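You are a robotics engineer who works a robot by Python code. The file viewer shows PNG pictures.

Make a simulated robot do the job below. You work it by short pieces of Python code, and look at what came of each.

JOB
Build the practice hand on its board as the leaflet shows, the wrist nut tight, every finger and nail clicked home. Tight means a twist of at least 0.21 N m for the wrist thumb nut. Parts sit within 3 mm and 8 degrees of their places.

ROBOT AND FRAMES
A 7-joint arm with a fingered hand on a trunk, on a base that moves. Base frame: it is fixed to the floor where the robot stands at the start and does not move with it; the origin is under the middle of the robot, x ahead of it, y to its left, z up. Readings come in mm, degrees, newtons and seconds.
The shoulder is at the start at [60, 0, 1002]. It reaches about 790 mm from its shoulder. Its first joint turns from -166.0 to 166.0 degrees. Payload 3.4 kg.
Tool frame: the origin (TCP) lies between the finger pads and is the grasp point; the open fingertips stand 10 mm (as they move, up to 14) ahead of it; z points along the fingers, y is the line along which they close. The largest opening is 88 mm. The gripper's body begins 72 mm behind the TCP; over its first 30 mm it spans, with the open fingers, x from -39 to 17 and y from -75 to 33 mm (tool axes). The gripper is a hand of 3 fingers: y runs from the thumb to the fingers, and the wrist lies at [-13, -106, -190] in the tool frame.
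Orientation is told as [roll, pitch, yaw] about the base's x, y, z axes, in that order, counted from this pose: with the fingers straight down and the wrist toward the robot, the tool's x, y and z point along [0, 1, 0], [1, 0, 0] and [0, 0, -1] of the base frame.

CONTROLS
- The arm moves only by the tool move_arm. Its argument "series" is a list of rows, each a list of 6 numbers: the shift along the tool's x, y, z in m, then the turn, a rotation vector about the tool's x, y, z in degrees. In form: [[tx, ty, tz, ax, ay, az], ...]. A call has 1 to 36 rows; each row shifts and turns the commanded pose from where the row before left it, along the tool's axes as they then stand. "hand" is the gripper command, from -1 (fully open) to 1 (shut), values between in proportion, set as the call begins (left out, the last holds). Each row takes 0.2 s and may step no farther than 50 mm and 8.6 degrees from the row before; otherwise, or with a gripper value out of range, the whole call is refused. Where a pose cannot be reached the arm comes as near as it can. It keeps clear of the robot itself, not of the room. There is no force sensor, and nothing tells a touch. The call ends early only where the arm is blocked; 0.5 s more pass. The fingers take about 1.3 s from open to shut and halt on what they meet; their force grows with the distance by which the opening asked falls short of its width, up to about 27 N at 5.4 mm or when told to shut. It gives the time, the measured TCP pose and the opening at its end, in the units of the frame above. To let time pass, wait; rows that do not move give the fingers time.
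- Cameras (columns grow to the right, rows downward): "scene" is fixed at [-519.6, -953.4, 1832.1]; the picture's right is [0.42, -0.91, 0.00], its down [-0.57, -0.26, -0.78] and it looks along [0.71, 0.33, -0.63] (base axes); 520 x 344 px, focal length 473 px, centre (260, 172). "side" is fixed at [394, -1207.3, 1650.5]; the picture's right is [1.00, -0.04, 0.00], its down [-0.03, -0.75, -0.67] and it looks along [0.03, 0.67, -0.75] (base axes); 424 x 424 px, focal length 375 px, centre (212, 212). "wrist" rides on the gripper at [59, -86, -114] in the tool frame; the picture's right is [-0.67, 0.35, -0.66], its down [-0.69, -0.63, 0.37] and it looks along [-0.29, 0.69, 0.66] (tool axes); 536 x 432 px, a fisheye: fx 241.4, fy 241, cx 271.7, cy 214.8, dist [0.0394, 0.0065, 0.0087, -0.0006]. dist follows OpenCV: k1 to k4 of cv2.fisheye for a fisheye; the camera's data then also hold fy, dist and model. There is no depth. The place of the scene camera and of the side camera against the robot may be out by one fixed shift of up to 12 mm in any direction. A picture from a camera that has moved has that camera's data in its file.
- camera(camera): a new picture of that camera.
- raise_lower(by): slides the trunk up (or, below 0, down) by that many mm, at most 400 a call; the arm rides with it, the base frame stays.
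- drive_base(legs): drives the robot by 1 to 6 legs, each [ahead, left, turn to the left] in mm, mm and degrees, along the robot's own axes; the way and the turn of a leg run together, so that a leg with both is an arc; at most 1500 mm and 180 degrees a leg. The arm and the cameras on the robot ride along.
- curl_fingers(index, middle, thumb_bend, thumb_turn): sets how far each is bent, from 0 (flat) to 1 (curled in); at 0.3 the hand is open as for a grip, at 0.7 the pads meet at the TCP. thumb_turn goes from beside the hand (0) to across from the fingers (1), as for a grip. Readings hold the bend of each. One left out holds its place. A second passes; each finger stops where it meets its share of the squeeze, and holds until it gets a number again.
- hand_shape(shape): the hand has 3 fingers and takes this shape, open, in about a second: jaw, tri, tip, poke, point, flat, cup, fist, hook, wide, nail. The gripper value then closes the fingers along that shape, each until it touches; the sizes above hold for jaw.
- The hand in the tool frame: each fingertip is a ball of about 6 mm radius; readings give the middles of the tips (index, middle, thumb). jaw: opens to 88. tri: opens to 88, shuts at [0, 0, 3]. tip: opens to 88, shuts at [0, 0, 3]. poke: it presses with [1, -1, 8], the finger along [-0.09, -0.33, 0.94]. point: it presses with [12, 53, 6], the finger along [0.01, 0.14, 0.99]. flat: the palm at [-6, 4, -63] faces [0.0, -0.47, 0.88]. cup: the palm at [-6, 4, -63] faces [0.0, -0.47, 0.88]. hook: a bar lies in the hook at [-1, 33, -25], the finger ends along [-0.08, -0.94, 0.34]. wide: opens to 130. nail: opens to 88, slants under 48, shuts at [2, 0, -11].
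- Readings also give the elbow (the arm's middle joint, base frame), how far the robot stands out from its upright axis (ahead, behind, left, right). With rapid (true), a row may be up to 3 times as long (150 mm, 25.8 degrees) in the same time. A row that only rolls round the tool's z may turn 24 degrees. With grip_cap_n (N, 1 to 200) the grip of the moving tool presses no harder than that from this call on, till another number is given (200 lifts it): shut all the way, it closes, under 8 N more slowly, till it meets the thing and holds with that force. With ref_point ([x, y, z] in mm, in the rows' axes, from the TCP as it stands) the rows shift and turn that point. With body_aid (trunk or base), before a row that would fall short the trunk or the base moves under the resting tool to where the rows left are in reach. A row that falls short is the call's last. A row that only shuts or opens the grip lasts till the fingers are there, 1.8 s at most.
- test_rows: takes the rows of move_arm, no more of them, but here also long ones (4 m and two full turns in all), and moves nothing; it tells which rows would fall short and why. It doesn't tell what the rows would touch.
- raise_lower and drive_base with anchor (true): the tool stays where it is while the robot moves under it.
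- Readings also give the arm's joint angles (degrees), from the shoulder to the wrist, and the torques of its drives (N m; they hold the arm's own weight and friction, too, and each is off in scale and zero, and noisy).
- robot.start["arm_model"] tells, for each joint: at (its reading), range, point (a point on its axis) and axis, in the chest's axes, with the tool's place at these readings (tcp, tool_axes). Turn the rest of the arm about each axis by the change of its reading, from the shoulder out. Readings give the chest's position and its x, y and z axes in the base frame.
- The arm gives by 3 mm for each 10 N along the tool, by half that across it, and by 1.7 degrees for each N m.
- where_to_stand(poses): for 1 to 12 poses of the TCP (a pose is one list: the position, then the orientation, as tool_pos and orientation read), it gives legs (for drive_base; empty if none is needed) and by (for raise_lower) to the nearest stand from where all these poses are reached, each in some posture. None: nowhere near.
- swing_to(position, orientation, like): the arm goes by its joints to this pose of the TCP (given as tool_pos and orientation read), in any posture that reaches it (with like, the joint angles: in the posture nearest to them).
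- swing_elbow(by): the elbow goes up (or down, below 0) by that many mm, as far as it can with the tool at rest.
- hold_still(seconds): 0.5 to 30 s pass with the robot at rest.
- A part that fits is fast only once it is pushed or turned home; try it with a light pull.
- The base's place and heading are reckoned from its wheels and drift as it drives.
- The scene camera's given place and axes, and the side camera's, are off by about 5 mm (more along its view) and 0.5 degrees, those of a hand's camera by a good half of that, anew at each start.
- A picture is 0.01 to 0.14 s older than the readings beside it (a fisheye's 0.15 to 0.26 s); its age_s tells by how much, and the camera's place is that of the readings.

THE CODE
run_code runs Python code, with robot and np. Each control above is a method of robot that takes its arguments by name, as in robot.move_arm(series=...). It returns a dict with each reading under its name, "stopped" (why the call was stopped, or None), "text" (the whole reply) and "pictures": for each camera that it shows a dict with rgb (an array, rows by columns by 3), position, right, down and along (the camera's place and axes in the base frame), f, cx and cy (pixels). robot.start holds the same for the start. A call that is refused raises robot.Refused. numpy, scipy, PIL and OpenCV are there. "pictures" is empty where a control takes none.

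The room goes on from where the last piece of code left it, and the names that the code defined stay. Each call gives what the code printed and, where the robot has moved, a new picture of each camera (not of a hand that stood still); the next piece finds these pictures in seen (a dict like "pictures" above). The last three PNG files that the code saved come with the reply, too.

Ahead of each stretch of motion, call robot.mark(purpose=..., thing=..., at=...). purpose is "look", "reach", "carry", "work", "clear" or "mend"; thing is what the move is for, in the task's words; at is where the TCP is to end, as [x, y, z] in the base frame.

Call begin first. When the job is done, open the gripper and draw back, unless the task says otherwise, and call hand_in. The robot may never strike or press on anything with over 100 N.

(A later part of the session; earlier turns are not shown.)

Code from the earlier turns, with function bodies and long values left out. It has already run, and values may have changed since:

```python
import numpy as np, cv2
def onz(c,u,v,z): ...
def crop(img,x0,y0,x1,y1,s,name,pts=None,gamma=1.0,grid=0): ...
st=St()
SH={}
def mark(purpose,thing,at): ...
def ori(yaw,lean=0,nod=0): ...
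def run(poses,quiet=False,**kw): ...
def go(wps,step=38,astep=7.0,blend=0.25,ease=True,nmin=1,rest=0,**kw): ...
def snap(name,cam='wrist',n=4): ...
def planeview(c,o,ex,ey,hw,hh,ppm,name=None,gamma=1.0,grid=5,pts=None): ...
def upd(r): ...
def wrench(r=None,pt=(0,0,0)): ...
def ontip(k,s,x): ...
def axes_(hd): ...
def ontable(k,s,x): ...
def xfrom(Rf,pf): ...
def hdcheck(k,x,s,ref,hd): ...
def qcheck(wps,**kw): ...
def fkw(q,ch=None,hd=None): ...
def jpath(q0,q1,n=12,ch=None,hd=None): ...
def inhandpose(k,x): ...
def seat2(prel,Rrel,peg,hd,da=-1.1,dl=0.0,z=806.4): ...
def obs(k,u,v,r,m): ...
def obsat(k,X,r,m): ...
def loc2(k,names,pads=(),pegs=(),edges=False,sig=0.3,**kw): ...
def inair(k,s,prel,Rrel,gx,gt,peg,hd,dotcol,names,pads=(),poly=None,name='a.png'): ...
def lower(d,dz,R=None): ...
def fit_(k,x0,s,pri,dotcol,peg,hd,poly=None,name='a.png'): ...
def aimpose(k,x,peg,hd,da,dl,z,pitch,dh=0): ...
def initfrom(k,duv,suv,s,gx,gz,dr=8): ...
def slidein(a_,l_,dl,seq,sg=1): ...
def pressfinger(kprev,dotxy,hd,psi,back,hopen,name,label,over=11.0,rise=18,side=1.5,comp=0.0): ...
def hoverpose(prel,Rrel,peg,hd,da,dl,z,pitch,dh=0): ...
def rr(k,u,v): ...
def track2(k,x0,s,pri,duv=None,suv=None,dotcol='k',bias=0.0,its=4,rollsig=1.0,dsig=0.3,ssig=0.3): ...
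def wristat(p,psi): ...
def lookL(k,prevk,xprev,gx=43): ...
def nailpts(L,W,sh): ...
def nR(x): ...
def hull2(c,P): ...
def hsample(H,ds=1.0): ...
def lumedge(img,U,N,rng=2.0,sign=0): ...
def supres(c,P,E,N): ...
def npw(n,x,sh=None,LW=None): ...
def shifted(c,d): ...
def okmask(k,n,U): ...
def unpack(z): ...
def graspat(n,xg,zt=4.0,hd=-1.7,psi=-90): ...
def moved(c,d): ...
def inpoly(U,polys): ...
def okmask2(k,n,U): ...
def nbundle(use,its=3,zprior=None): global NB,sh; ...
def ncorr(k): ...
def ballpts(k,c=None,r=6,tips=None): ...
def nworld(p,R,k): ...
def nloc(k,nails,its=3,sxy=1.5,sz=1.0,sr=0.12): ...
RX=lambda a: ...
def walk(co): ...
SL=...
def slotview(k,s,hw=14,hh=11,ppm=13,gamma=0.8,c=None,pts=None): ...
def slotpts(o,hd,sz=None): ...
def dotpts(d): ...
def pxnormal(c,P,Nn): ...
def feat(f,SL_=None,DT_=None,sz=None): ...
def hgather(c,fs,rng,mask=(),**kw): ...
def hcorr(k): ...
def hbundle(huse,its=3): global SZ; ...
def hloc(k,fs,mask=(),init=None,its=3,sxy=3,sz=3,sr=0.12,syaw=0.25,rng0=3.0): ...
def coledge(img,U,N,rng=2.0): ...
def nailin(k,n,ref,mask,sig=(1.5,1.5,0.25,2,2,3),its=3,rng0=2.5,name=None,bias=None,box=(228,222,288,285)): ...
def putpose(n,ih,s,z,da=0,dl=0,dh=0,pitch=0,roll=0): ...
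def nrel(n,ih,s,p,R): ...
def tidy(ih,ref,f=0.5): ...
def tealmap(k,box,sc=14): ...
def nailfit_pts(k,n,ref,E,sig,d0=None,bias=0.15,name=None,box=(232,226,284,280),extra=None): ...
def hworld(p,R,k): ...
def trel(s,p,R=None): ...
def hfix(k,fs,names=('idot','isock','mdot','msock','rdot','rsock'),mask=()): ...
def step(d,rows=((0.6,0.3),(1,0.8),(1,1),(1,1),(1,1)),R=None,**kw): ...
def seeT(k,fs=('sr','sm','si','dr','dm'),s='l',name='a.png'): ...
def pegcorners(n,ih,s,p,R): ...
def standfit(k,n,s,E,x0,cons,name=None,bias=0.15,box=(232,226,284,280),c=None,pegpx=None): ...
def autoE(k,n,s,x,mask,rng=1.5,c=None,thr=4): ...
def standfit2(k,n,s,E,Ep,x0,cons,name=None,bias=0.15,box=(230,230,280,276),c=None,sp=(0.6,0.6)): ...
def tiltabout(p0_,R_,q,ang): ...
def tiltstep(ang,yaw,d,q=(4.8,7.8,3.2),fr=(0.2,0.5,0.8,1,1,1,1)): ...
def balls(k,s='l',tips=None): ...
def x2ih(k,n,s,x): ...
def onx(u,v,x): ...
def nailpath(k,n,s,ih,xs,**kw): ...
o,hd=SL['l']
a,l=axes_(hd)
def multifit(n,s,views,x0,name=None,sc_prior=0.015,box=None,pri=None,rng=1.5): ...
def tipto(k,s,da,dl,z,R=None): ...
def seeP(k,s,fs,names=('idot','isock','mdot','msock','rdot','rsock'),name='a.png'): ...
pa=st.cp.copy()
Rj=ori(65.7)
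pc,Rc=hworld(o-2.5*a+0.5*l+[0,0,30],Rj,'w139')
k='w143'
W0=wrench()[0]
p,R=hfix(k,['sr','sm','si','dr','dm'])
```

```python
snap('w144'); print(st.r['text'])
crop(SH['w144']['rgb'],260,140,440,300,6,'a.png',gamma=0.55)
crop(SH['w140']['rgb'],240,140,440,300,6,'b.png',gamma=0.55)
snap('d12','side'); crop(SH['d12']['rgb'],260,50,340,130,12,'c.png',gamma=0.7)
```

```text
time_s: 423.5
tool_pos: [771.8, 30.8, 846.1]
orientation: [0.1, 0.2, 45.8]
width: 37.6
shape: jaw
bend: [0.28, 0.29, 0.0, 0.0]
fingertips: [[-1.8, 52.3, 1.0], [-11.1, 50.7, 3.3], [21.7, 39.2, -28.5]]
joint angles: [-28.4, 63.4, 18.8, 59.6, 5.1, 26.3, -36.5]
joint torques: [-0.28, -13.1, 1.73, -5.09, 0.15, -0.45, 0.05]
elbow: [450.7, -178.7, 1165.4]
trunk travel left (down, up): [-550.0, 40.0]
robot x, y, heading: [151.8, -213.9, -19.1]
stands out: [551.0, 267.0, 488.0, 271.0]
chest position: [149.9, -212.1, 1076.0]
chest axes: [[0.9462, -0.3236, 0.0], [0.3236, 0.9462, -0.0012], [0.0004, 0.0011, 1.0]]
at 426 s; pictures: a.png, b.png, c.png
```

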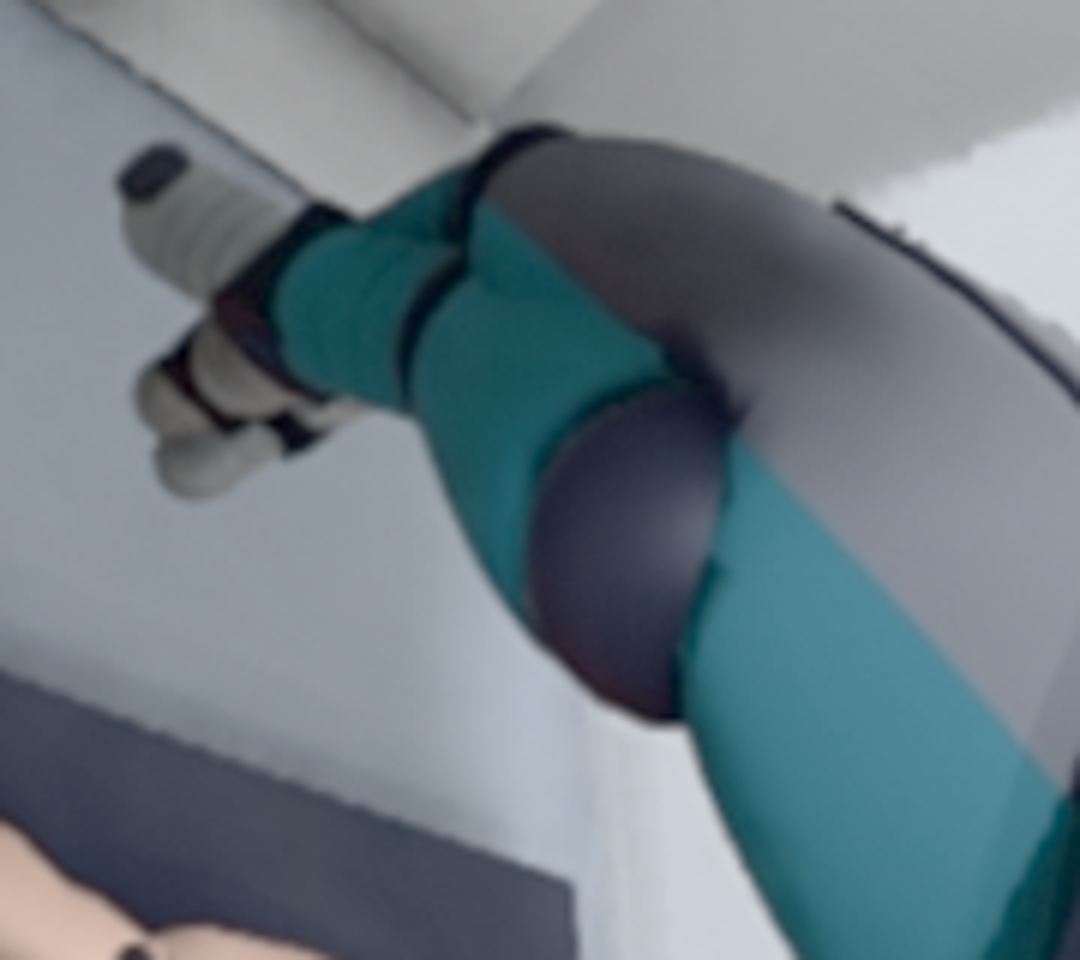

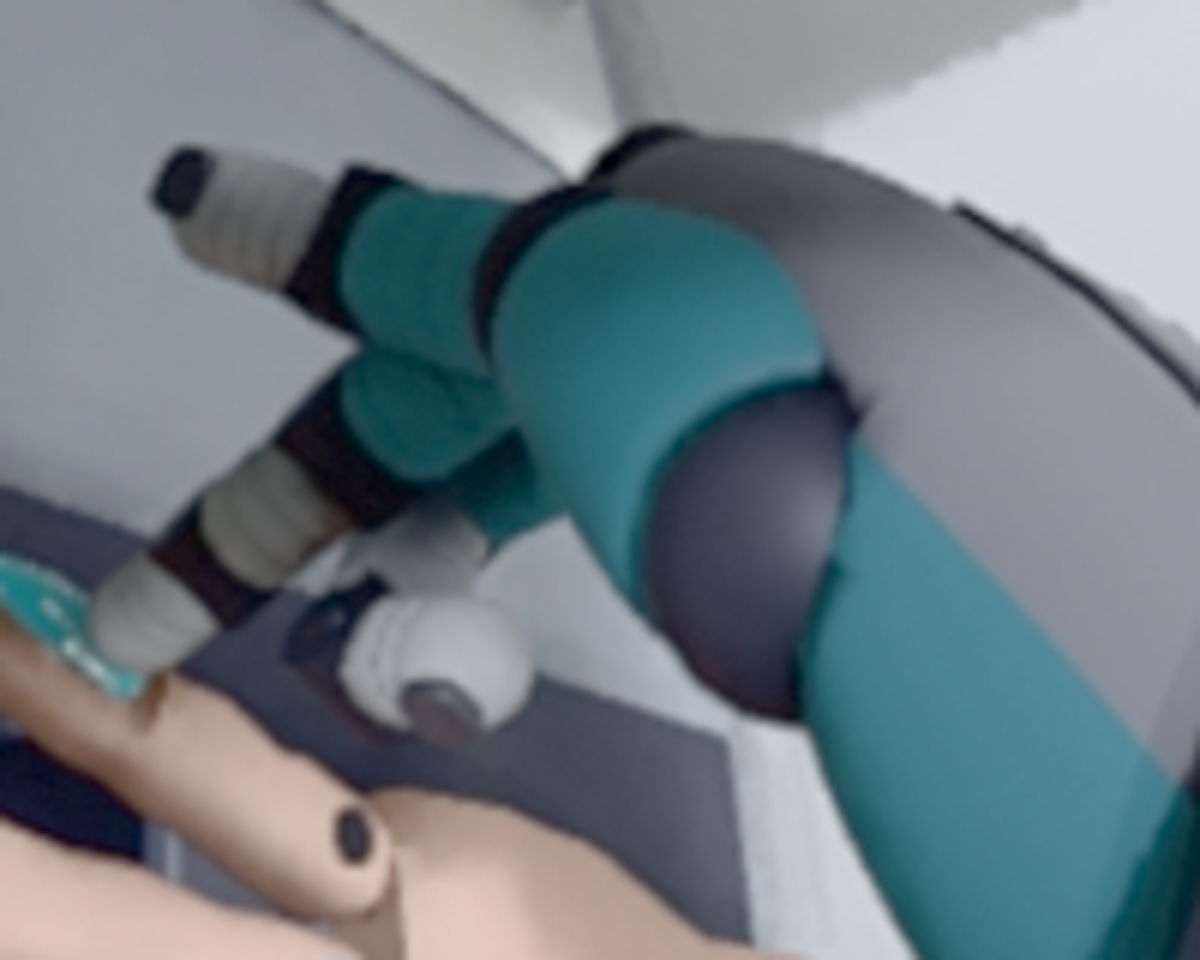

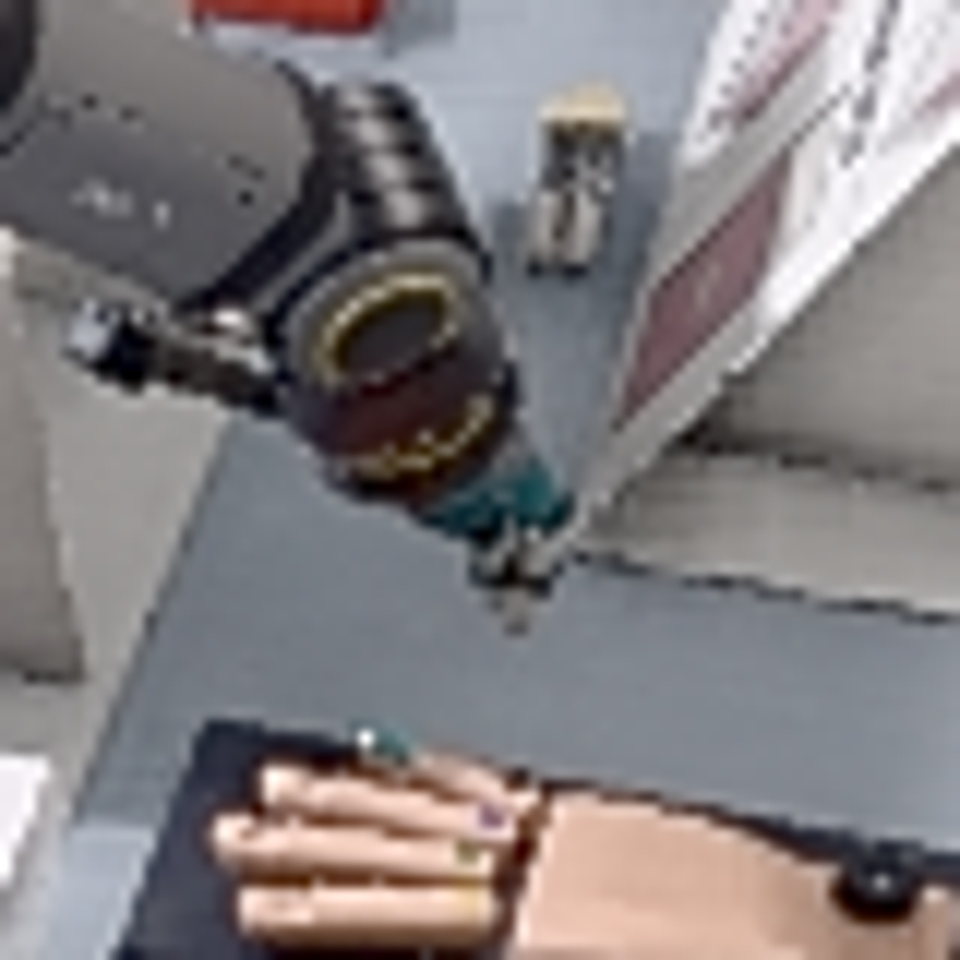

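```python
import inspect
from PIL import Image
a=robot.camera(camera='side')['pictures']['side']['rgb']; b=robot.camera(camera='scene')['pictures']['scene']['rgb']; c=robot.camera(camera='wrist')['pictures']['wrist']['rgb']
Image.fromarray(np.uint8(a)).resize((1060,1060),Image.LANCZOS).save('a.png');Image.fromarray(np.uint8(b)).resize((1300,860),Image.LANCZOS).save('b.png');Image.fromarray(np.uint8(c)).resize((1072,864),Image.LANCZOS).save('c.png')
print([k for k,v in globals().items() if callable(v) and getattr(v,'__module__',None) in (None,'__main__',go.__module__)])
```

```text
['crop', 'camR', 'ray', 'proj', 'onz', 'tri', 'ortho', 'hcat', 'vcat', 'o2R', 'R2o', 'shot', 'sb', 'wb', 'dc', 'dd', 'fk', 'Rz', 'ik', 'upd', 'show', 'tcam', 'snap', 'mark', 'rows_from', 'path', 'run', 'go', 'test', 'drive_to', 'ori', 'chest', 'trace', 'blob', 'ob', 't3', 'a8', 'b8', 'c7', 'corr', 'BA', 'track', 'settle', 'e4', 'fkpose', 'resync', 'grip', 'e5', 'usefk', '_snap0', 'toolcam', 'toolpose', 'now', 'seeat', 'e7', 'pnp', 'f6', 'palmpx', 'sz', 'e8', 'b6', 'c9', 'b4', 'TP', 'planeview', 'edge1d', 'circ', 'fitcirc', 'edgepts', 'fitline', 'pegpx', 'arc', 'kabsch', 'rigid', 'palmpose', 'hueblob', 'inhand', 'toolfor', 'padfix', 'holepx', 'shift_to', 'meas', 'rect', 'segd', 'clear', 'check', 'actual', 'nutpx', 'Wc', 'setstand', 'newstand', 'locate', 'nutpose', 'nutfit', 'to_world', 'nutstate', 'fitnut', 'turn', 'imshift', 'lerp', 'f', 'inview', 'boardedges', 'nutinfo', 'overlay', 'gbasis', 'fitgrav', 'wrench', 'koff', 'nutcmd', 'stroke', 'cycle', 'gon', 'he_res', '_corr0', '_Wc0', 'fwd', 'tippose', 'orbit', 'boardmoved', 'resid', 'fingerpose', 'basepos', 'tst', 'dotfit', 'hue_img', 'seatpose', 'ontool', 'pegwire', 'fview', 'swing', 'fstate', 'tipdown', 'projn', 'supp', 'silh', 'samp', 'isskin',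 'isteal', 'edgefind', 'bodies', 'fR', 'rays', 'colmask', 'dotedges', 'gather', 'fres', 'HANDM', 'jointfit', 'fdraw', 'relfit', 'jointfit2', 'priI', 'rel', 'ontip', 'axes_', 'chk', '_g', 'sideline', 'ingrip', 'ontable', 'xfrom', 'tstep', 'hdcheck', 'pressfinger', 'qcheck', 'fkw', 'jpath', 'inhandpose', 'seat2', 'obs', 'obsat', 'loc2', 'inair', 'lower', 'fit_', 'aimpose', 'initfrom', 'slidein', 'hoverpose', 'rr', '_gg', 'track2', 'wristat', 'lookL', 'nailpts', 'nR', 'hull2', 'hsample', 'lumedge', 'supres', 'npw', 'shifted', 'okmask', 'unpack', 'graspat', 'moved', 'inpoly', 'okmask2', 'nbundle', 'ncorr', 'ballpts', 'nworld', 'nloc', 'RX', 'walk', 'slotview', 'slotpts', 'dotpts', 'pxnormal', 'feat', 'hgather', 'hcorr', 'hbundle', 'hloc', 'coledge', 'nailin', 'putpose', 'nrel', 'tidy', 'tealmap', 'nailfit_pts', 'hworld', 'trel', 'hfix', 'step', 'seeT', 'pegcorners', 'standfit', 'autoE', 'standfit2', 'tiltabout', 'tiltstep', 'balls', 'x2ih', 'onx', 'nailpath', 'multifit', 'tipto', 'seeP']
at 428 s; pictures: a.png, b.png, c.png
```

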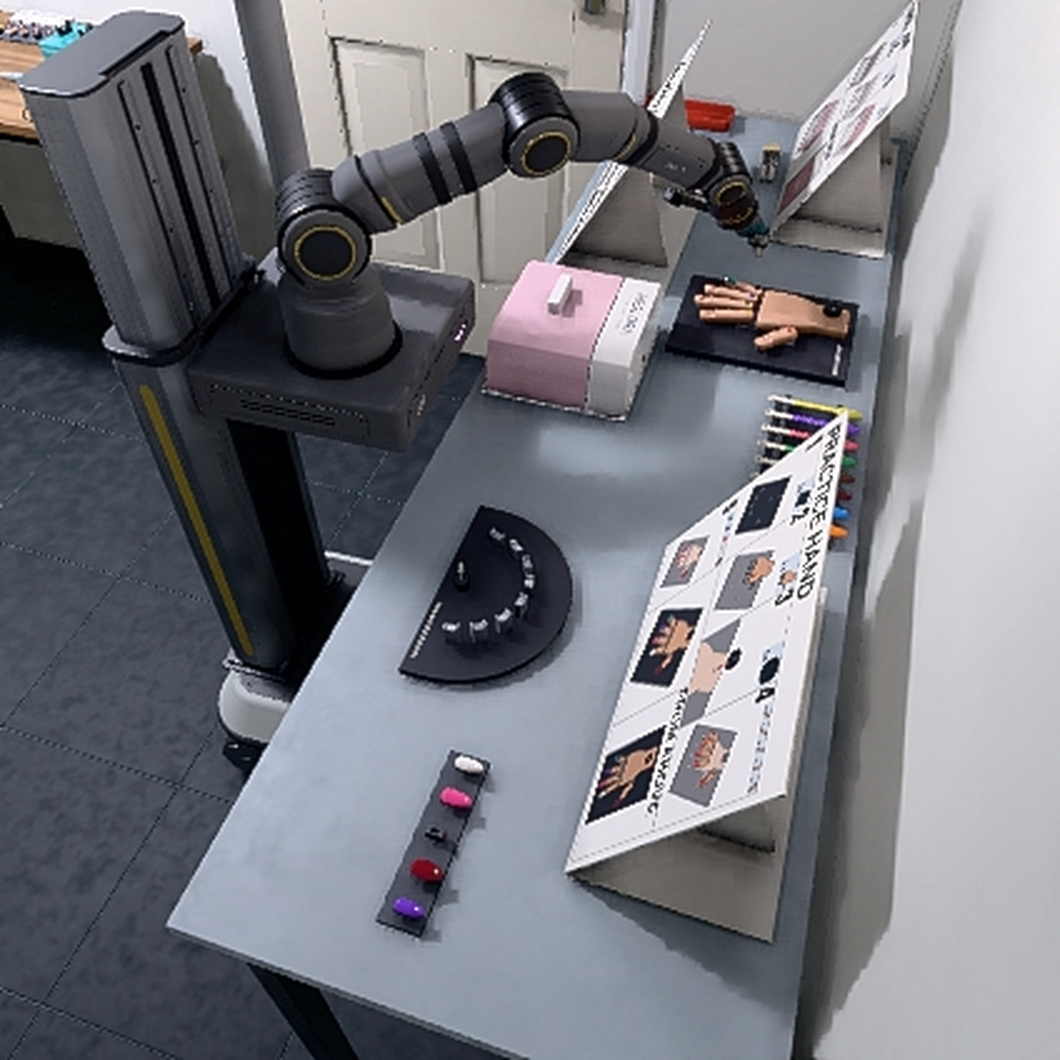

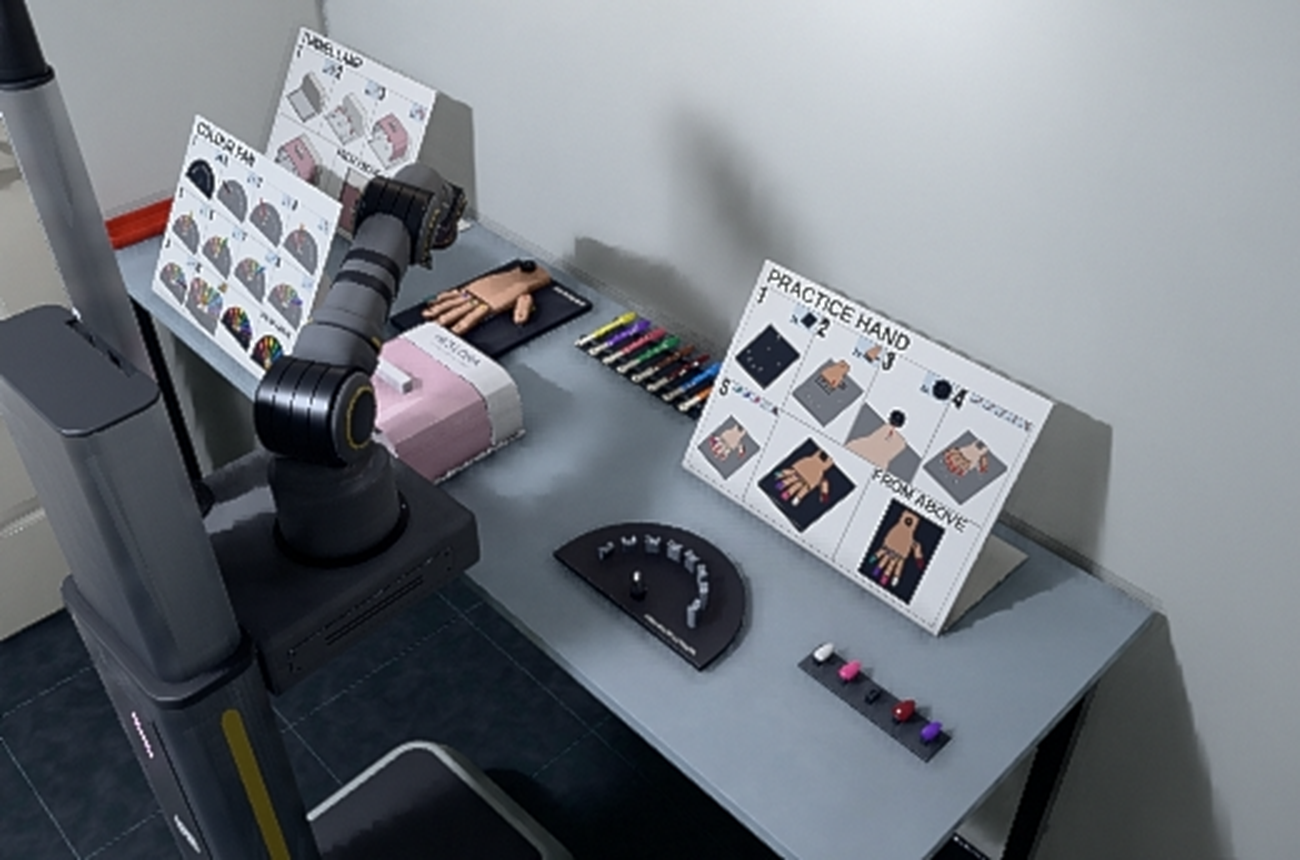

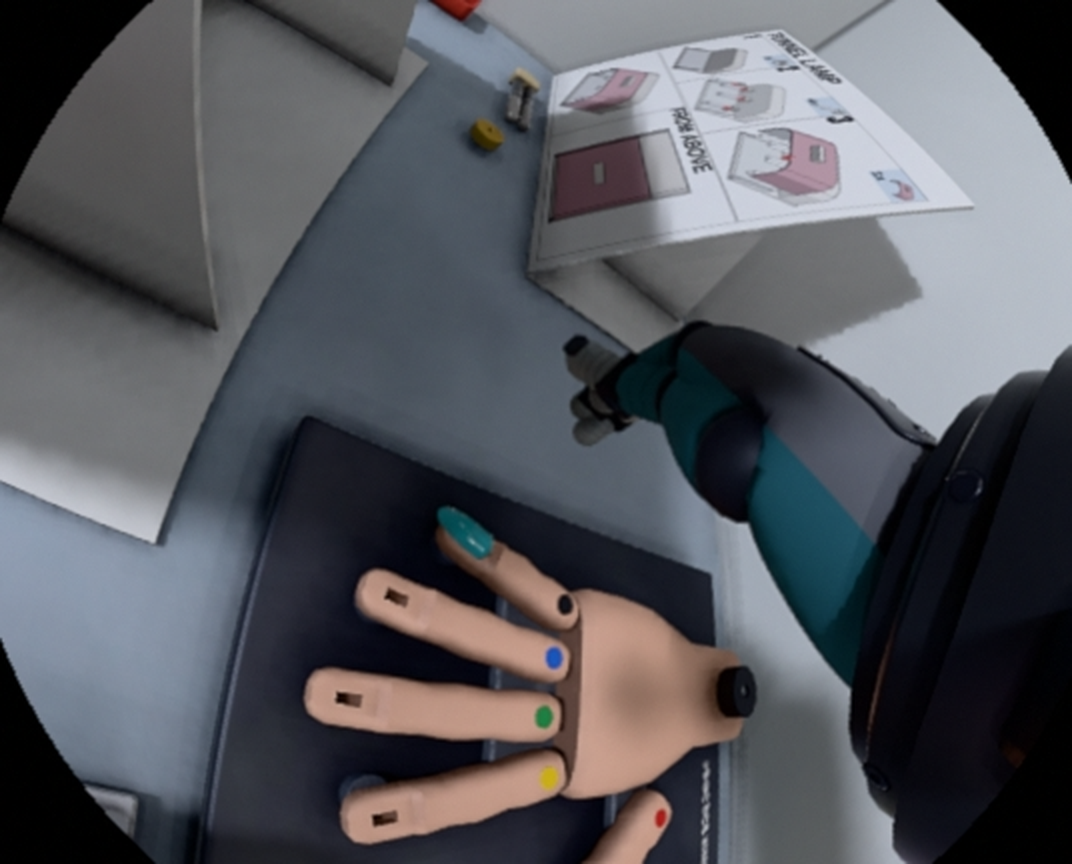

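```python
c=hcorr('w143')
print(onz(c,265,136,786), onz(c,276,38,786), onz(c,79,271,786),onz(c,213,32,786))
print(st.cp, st.cp+st.cR@np.array([5,95,-15]))
```

```text
[757.01 479.39 786.  ] [764.75 892.39 786.  ] [618.3  259.16 786.  ] [628.15 664.67 786.  ]
[713.8  284.35 847.02] [748.31 373.03 861.86]
at 428 s; pictures: none, as the robot has not moved
```

```python
mark('mend','robot thumb',st.cp)
r=robot.curl_fingers(index=0.0,thumb_bend=0.3,thumb_turn=1.0); upd(r)
print(r['bend'],r['fingertips'],r['shape'],r['width'])
```

```text
[0.05, 0.3, 0.32, 0.56] [[9.3, 75.1, -14.0], [-8.4, 50.4, 4.4], [47.1, -11.0, -5.1]] fingers 79.9
at 430 s; pictures: scene, wrist, side
```

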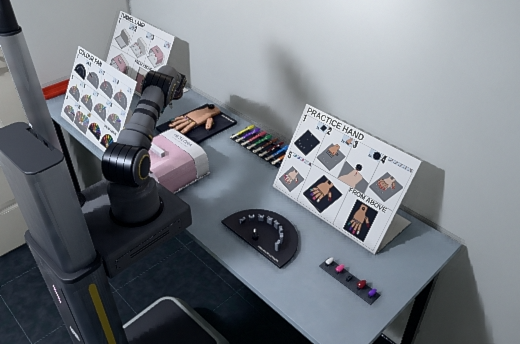

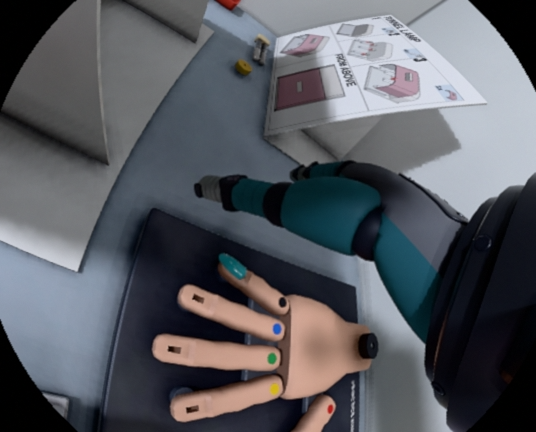

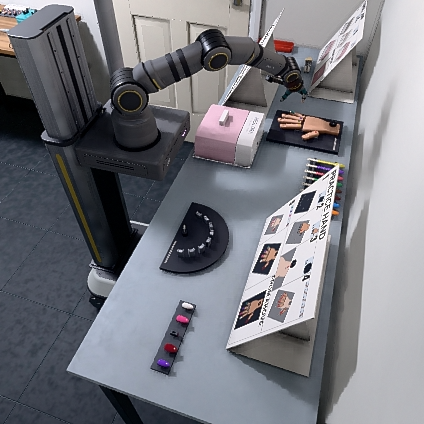

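```python
r=robot.hand_shape(shape='jaw'); upd(r)
print(r['bend'],r['fingertips'],r['shape'],r['width'])
snap('w145'); print(st.r['fingertips'],st.r['time_s'],np.round(wrench()[0]-W0,1))
p,R=hfix('w145',['sr','sm','si','dr','dm']); print(trel('l',p))
```

```text
[0.32, 0.3, 0.31, 0.97] [[4.4, 48.5, 1.3], [-8.6, 50.6, 2.9], [0.1, -50.0, 2.0]] jaw 84.4
[[4.4, 48.5, 1.3], [-8.6, 50.6, 2.9], [0.1, -50.0, 2.0]] 430.8 [ 0.2  0.2 -0.5]
hloc w145 [-0.01 -0.   -0.14 -0.01 -0.14  0.01] rms 0.53 tool [714.45 285.03 848.04] [ 0.01  0.09 65.48] [20, 20, 20, 20, 20]
[-2.42  1.22 29.98]
at 431 s; pictures: scene, wrist, side
```

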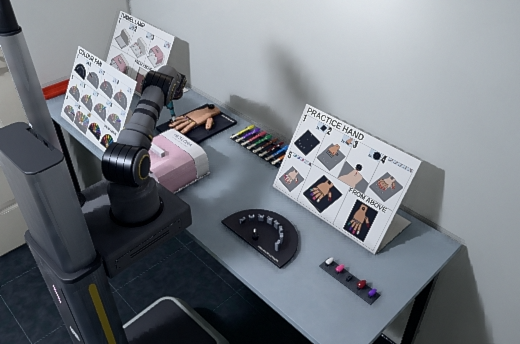

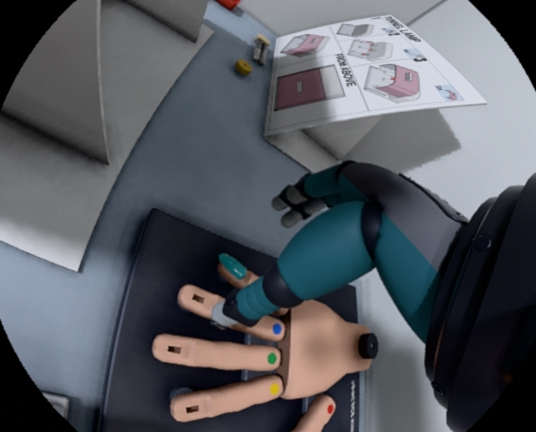

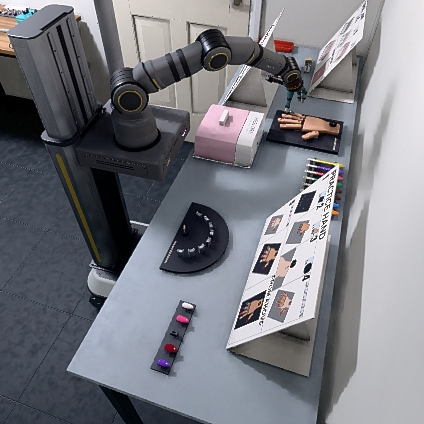

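```python
def relpose(k,s,da,dl,z,R=None):
    o,hd=SL[s]; a,l=axes_(hd); R=ori(hd+90) if R is None else R
    return hworld(o+da*a+dl*l+[0,0,z],R,k)
pT,RT=relpose('w145','l',-2.0,0.5,13.0)
mark('work','teal nail',pT-[0,0,4])
P0=st.cp.copy(); n=8
run([(P0+(pT-P0)*(0.5-0.5*np.cos(np.pi*(i+1)/n)),RT) for i in range(n)]+[(pT,RT)],hand=0.96,grip_cap_n=27,quiet=True)
p,R=seeT('w146'); print(balls('w146',tips=st.r['fingertips']))
```

```text
[[4.7, 12.4, 3.3], [-8.2, 16.1, 3.2], [-0.1, -18.9, 2.8]] 20.1 F [ 1.1  1.1 -0.6] read-cmd [-0.04 -1.61  2.9 ] t 433.2
hloc w146 [ 0.06 -0.   -0.1  -0.01 -0.04 -0.02] rms 0.39 tool [714.45 283.76 830.41] [ 0.12  0.11 65.5 ] [20, 20, 20, 20, 20]
tool rel [-1.9   0.06 12.34]
[[-6.6, 12.5, 9.0], [6.4, 16.1, 9.1], [-1.9, -18.8, 9.6]]
at 433 s; pictures: scene, wrist, side, a.png
```

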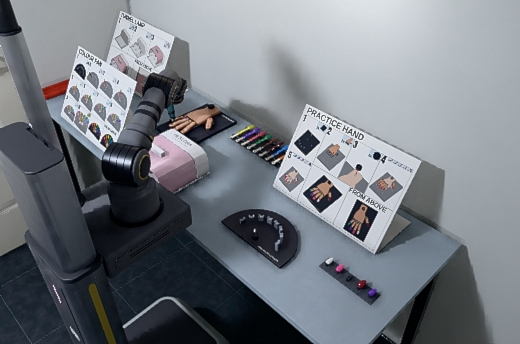

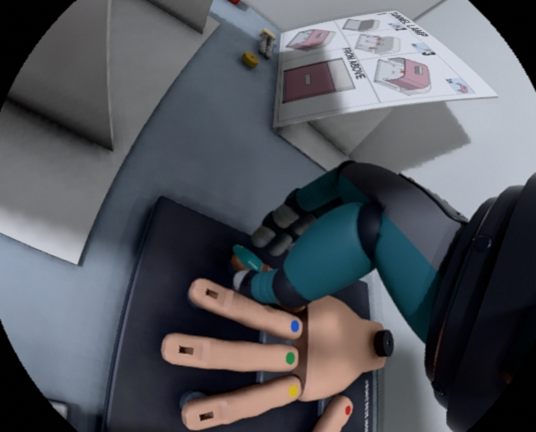

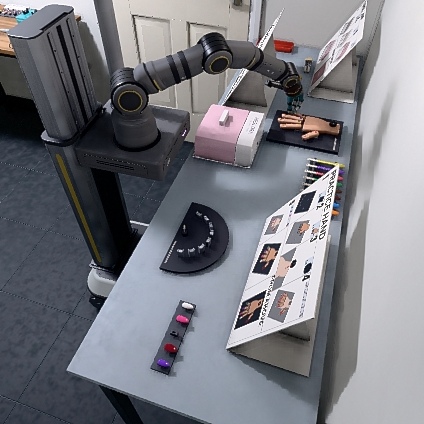

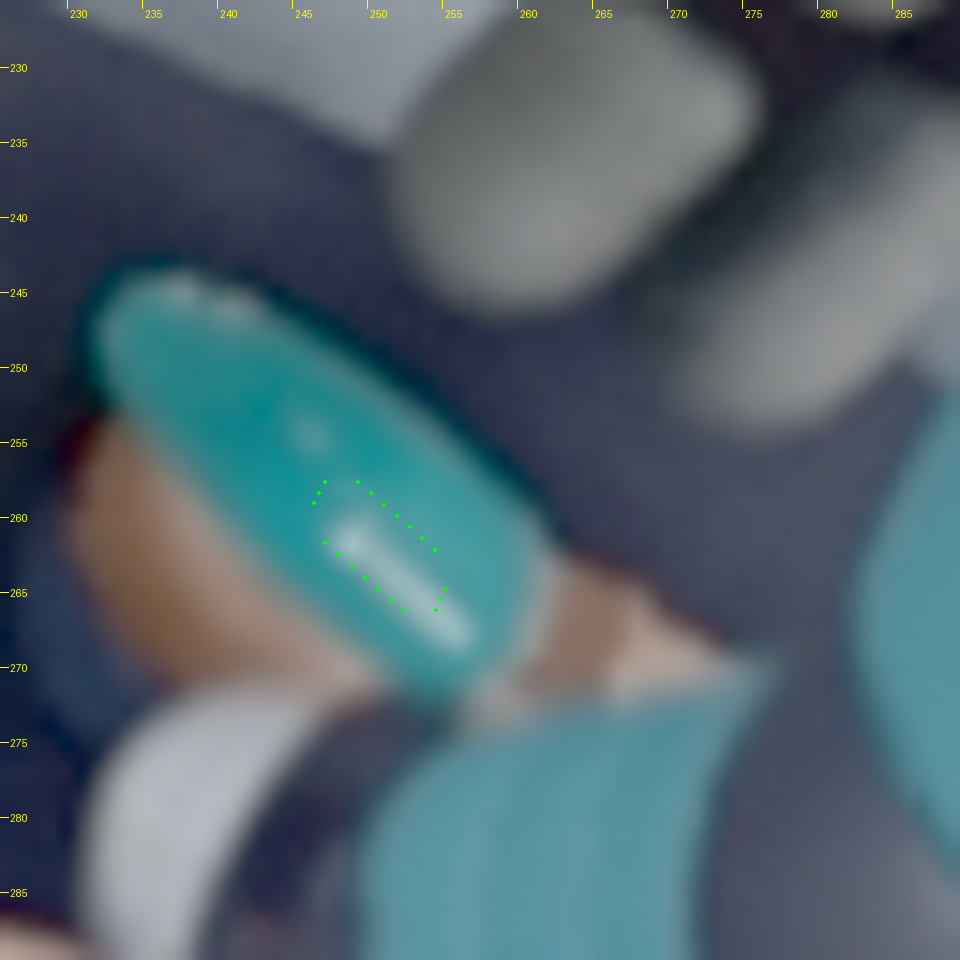

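```python
p,R=seeT('w147'); print(st.r['bend'],st.r['shape']); print(balls('w147',tips=st.r['fingertips']))
```

```text
[[4.7, 12.4, 3.3], [-8.2, 16.1, 3.2], [-0.1, -18.9, 2.8]] 20.1 F [ 1.1  1.1 -0.6] read-cmd [-0.04 -1.61  2.9 ] t 433.2
hloc w147 [-0.01  0.01 -0.07 -0.02 -0.06  0.02] rms 0.49 tool [714.36 283.36 830.6 ] [ 0.1   0.11 65.51] [20, 20, 20, 20, 20]
tool rel [-1.82 -0.34 12.53]
[0.65, 0.61, 0.59, 1.0] jaw
[[-6.5, 12.1, 9.2], [6.4, 15.7, 9.3], [-1.8, -19.2, 9.8]]
at 434 s; pictures: a.png
```

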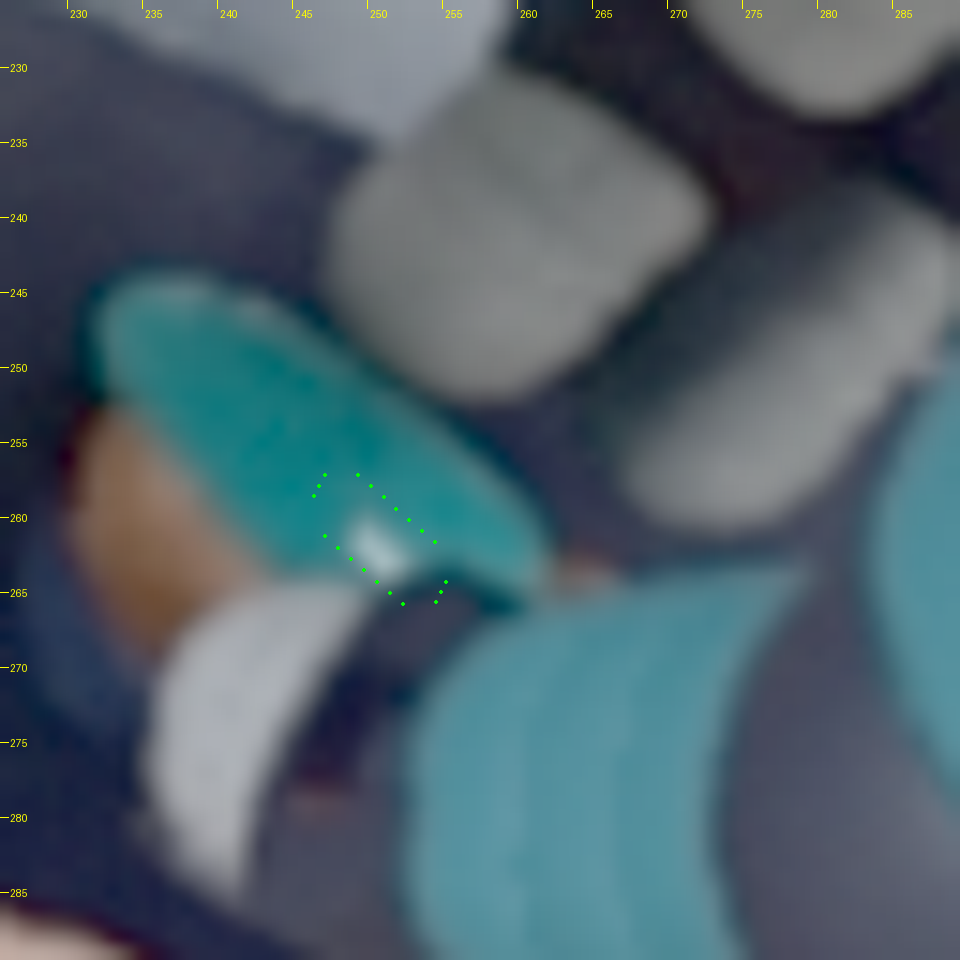

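```python
pT,RT=relpose('w147','l',-2.0,0.5,12.5)
run([(pT+[0,0,z],RT) for z in (0,0,-1.5,-4,-7,-10,-12,-12,-12)],quiet=True)
p,R=seeT('w148'); print(balls('w148',tips=st.r['fingertips']),st.r['bend'])
```

```text
[[5.1, 6.2, 3.3], [-9.4, 7.2, 4.3], [-0.1, -7.4, 1.6]] 5.1 F [ 1.  -0.5 11.5] read-cmd [ 0.89 -0.25  8.24] t 435.7
hloc w148 [-0.12  0.    0.15  0.01  0.02  0.03] rms 0.46 tool [714.77 284.71 825.36] [-0.25 -0.72 65.94] [20, 20, 20, 20, 20]
tool rel [-2.    1.05  7.3 ]
[[-7.1, 7.3, 4.0], [7.4, 8.3, 3.1], [-1.9, -6.3, 5.6]] [0.7, 0.68, 0.67, 1.0]
at 436 s; pictures: scene, wrist, side, a.png
```

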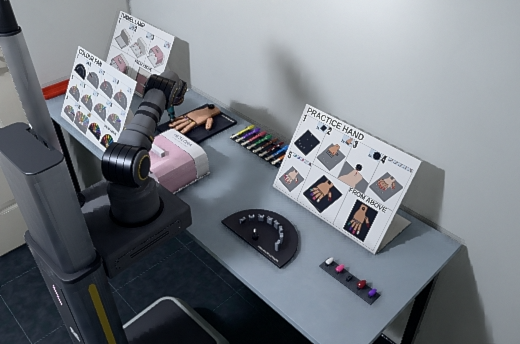

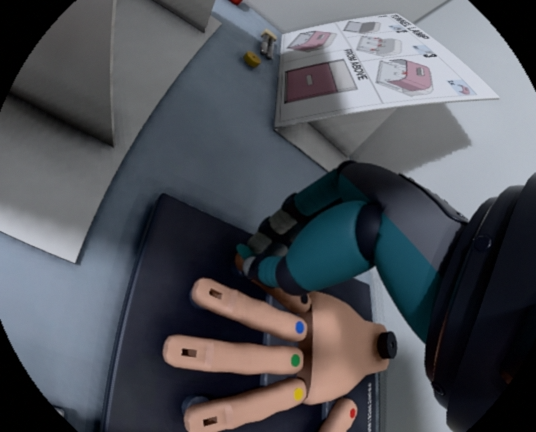

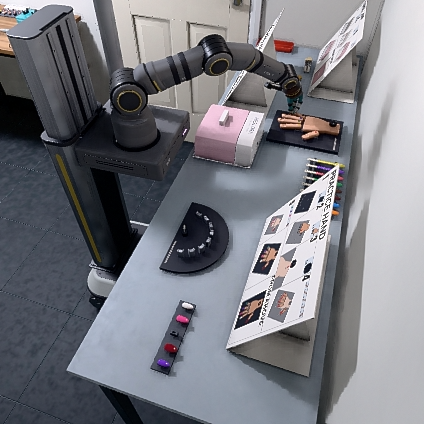

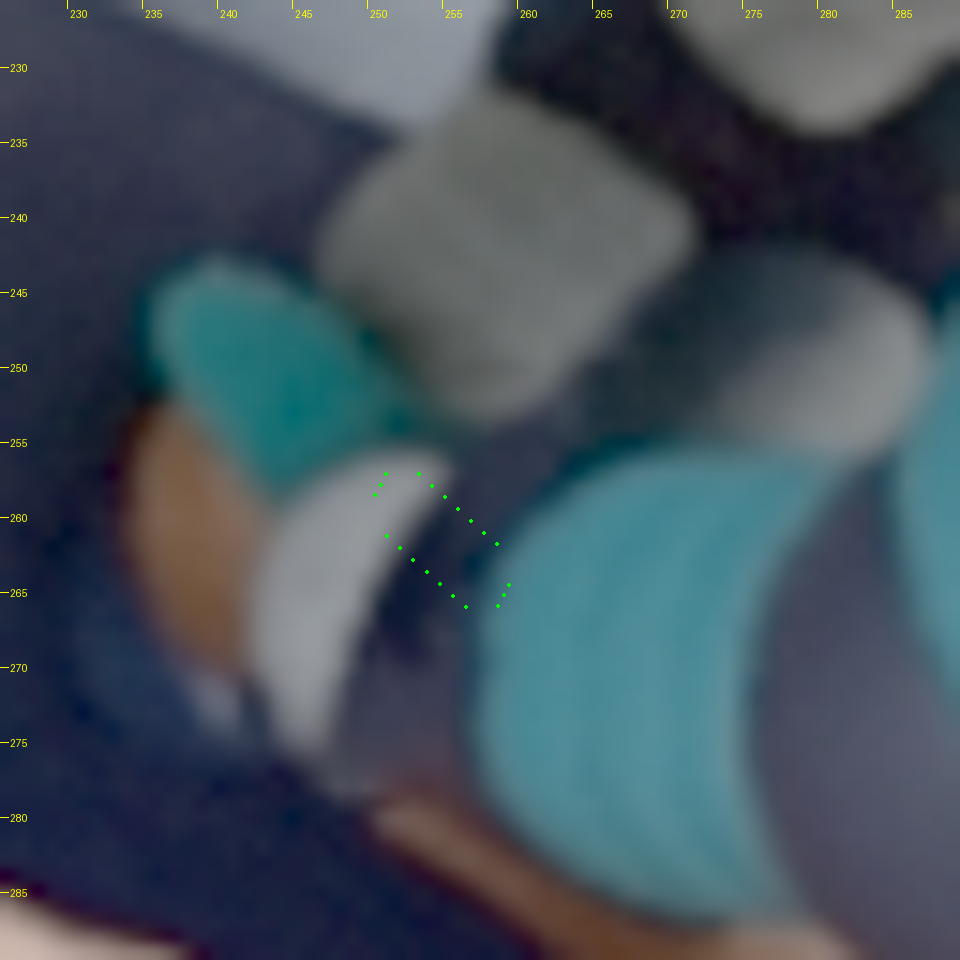

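```python
P0=st.cp.copy()
run([(P0+[0,0,z],st.cR) for z in (0,-1.5,-3,-4.5,-5,-5,-5)],hand=1,quiet=True)
p,R=seeT('w149'); print(balls('w149',tips=st.r['fingertips']),st.r['bend'])
```

```text
[[5.1, 6.2, 3.3], [-9.2, 6.5, 3.3], [-0.4, -9.7, 1.8]] 4.4 F [-3.2 -2.6 18. ] read-cmd [ 1.48 -0.99 13.14] t 437.2
hloc w149 [-0.28  0.04  0.27  0.03 -0.02  0.05] rms 0.48 tool [715.04 284.95 824.58] [-0.36 -0.81 65.96] [20, 20, 20, 20, 20]
tool rel [-1.86  1.39  6.52]
[[-7.0, 7.6, 3.3], [7.3, 8.0, 3.4], [-1.4, -8.3, 4.6]] [0.7, 0.69, 0.67, 1.0]
at 437 s; pictures: scene, wrist, side, a.png
```

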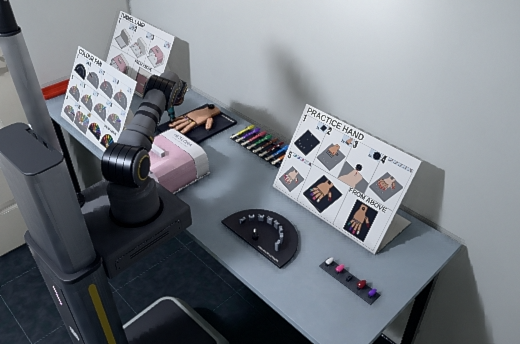

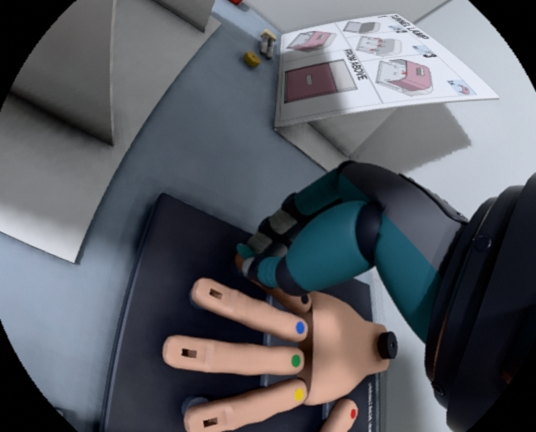

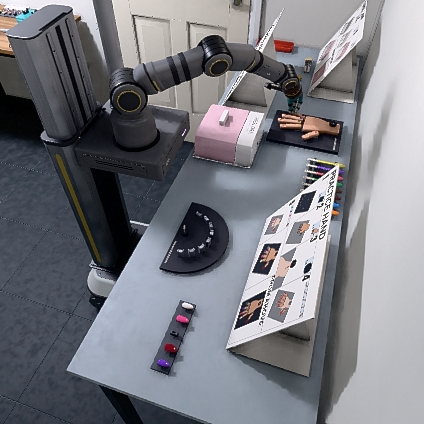

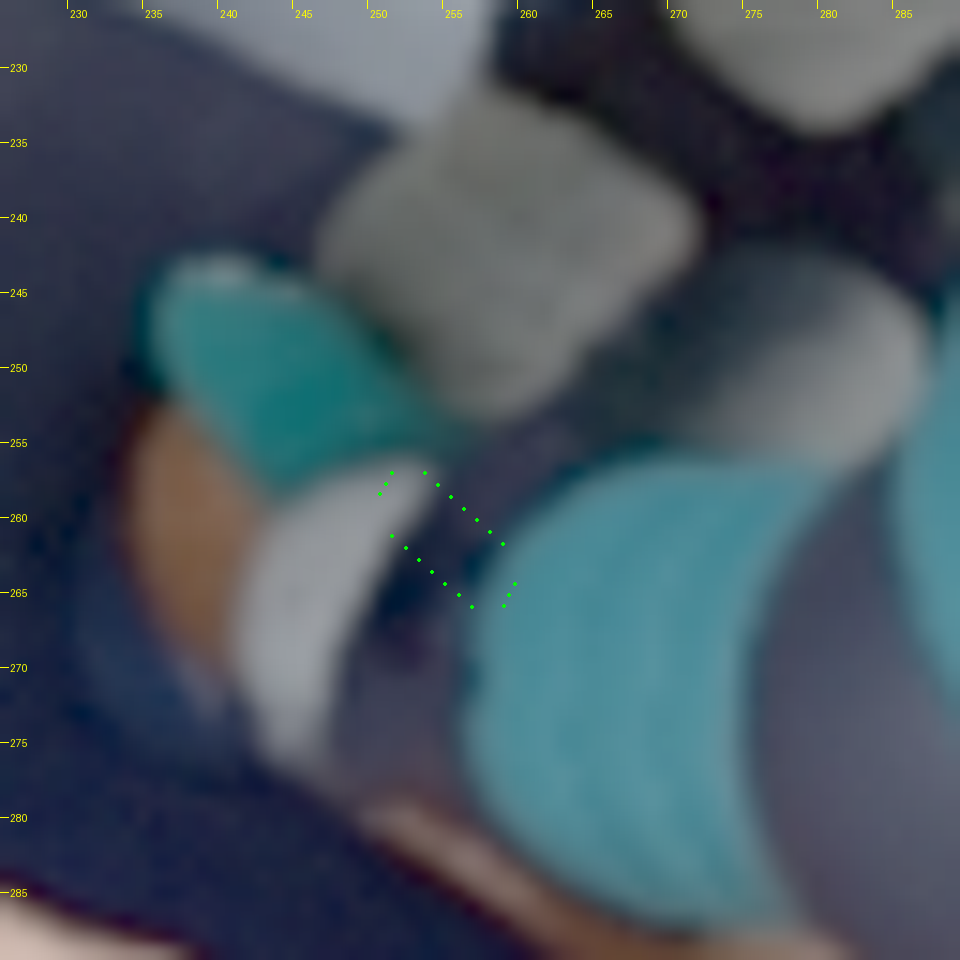

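```python
P0=st.cp.copy(); o=SL['l'][0]
pz=relpose('w147','l',-2.0,0.5,9.0)[0][2]-P0[2]; print(pz)
mark('work','teal nail',P0+[0,0,pz])
run([(P0+[0,0,z],st.cR) for z in (3,6.5,9.5,11,12,13,pz,pz,pz)],hand=1,grip_cap_n=5,quiet=True)
p,R=seeT('w150'); print(balls('w150',tips=st.r['fingertips']),st.r['bend'])
```

```text
13.5
[[4.8, 5.1, 3.0], [-8.9, 6.1, 2.8], [0.6, -8.4, 2.5]] 3.5 F [ 1.  -1.6  1.4] read-cmd [-0.56 -0.34  1.44] t 439.4
hloc w150 [-0.12  0.    0.12  0.04 -0.    0.05] rms 0.42 tool [714.54 284.69 827.18] [-0.15 -0.42 66.07] [20, 20, 20, 20, 20]
tool rel [-2.2   0.94  9.12]
[[-7.0, 6.0, 6.1], [6.7, 7.1, 6.4], [-2.8, -7.4, 6.6]] [0.7, 0.7, 0.68, 1.0]
at 439 s; pictures: scene, wrist, side, a.png
```

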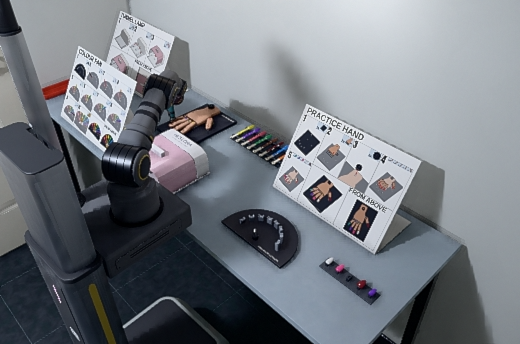

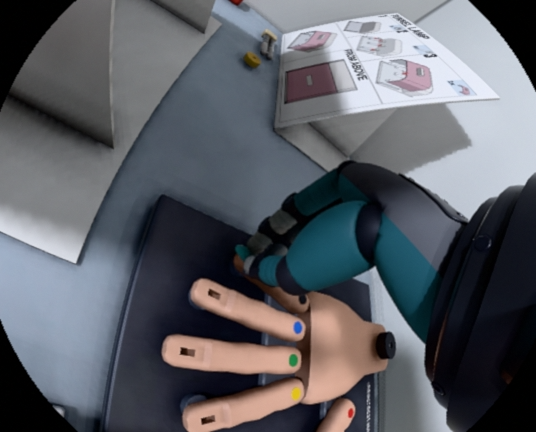

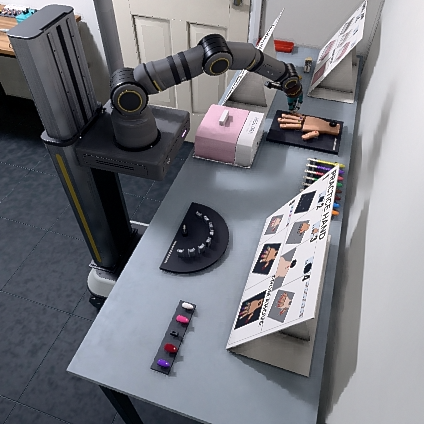

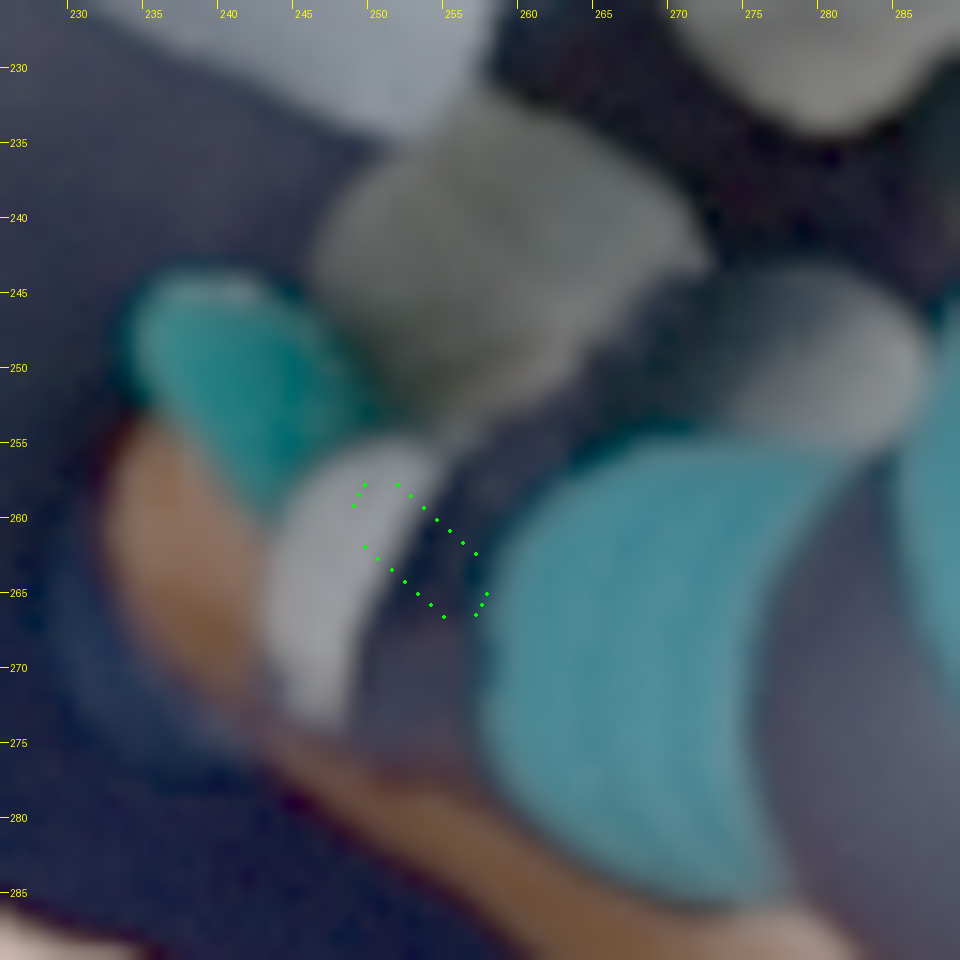

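```python
ims=[]
for k in ['w146','w148','w149','w150']:
    o,hd=SL['l']; a,l=axes_(hd)
    ims.append(np.array(planeview(hcorr(k),o+[0,0,1.5]-6*a,a,l,16,12,16,None,gamma=0.55,grid=5)))
Image.fromarray(np.vstack([np.hstack(ims[:2]),np.hstack(ims[2:])])).save('a.png')
```

```text
at 439 s; pictures: a.png
```

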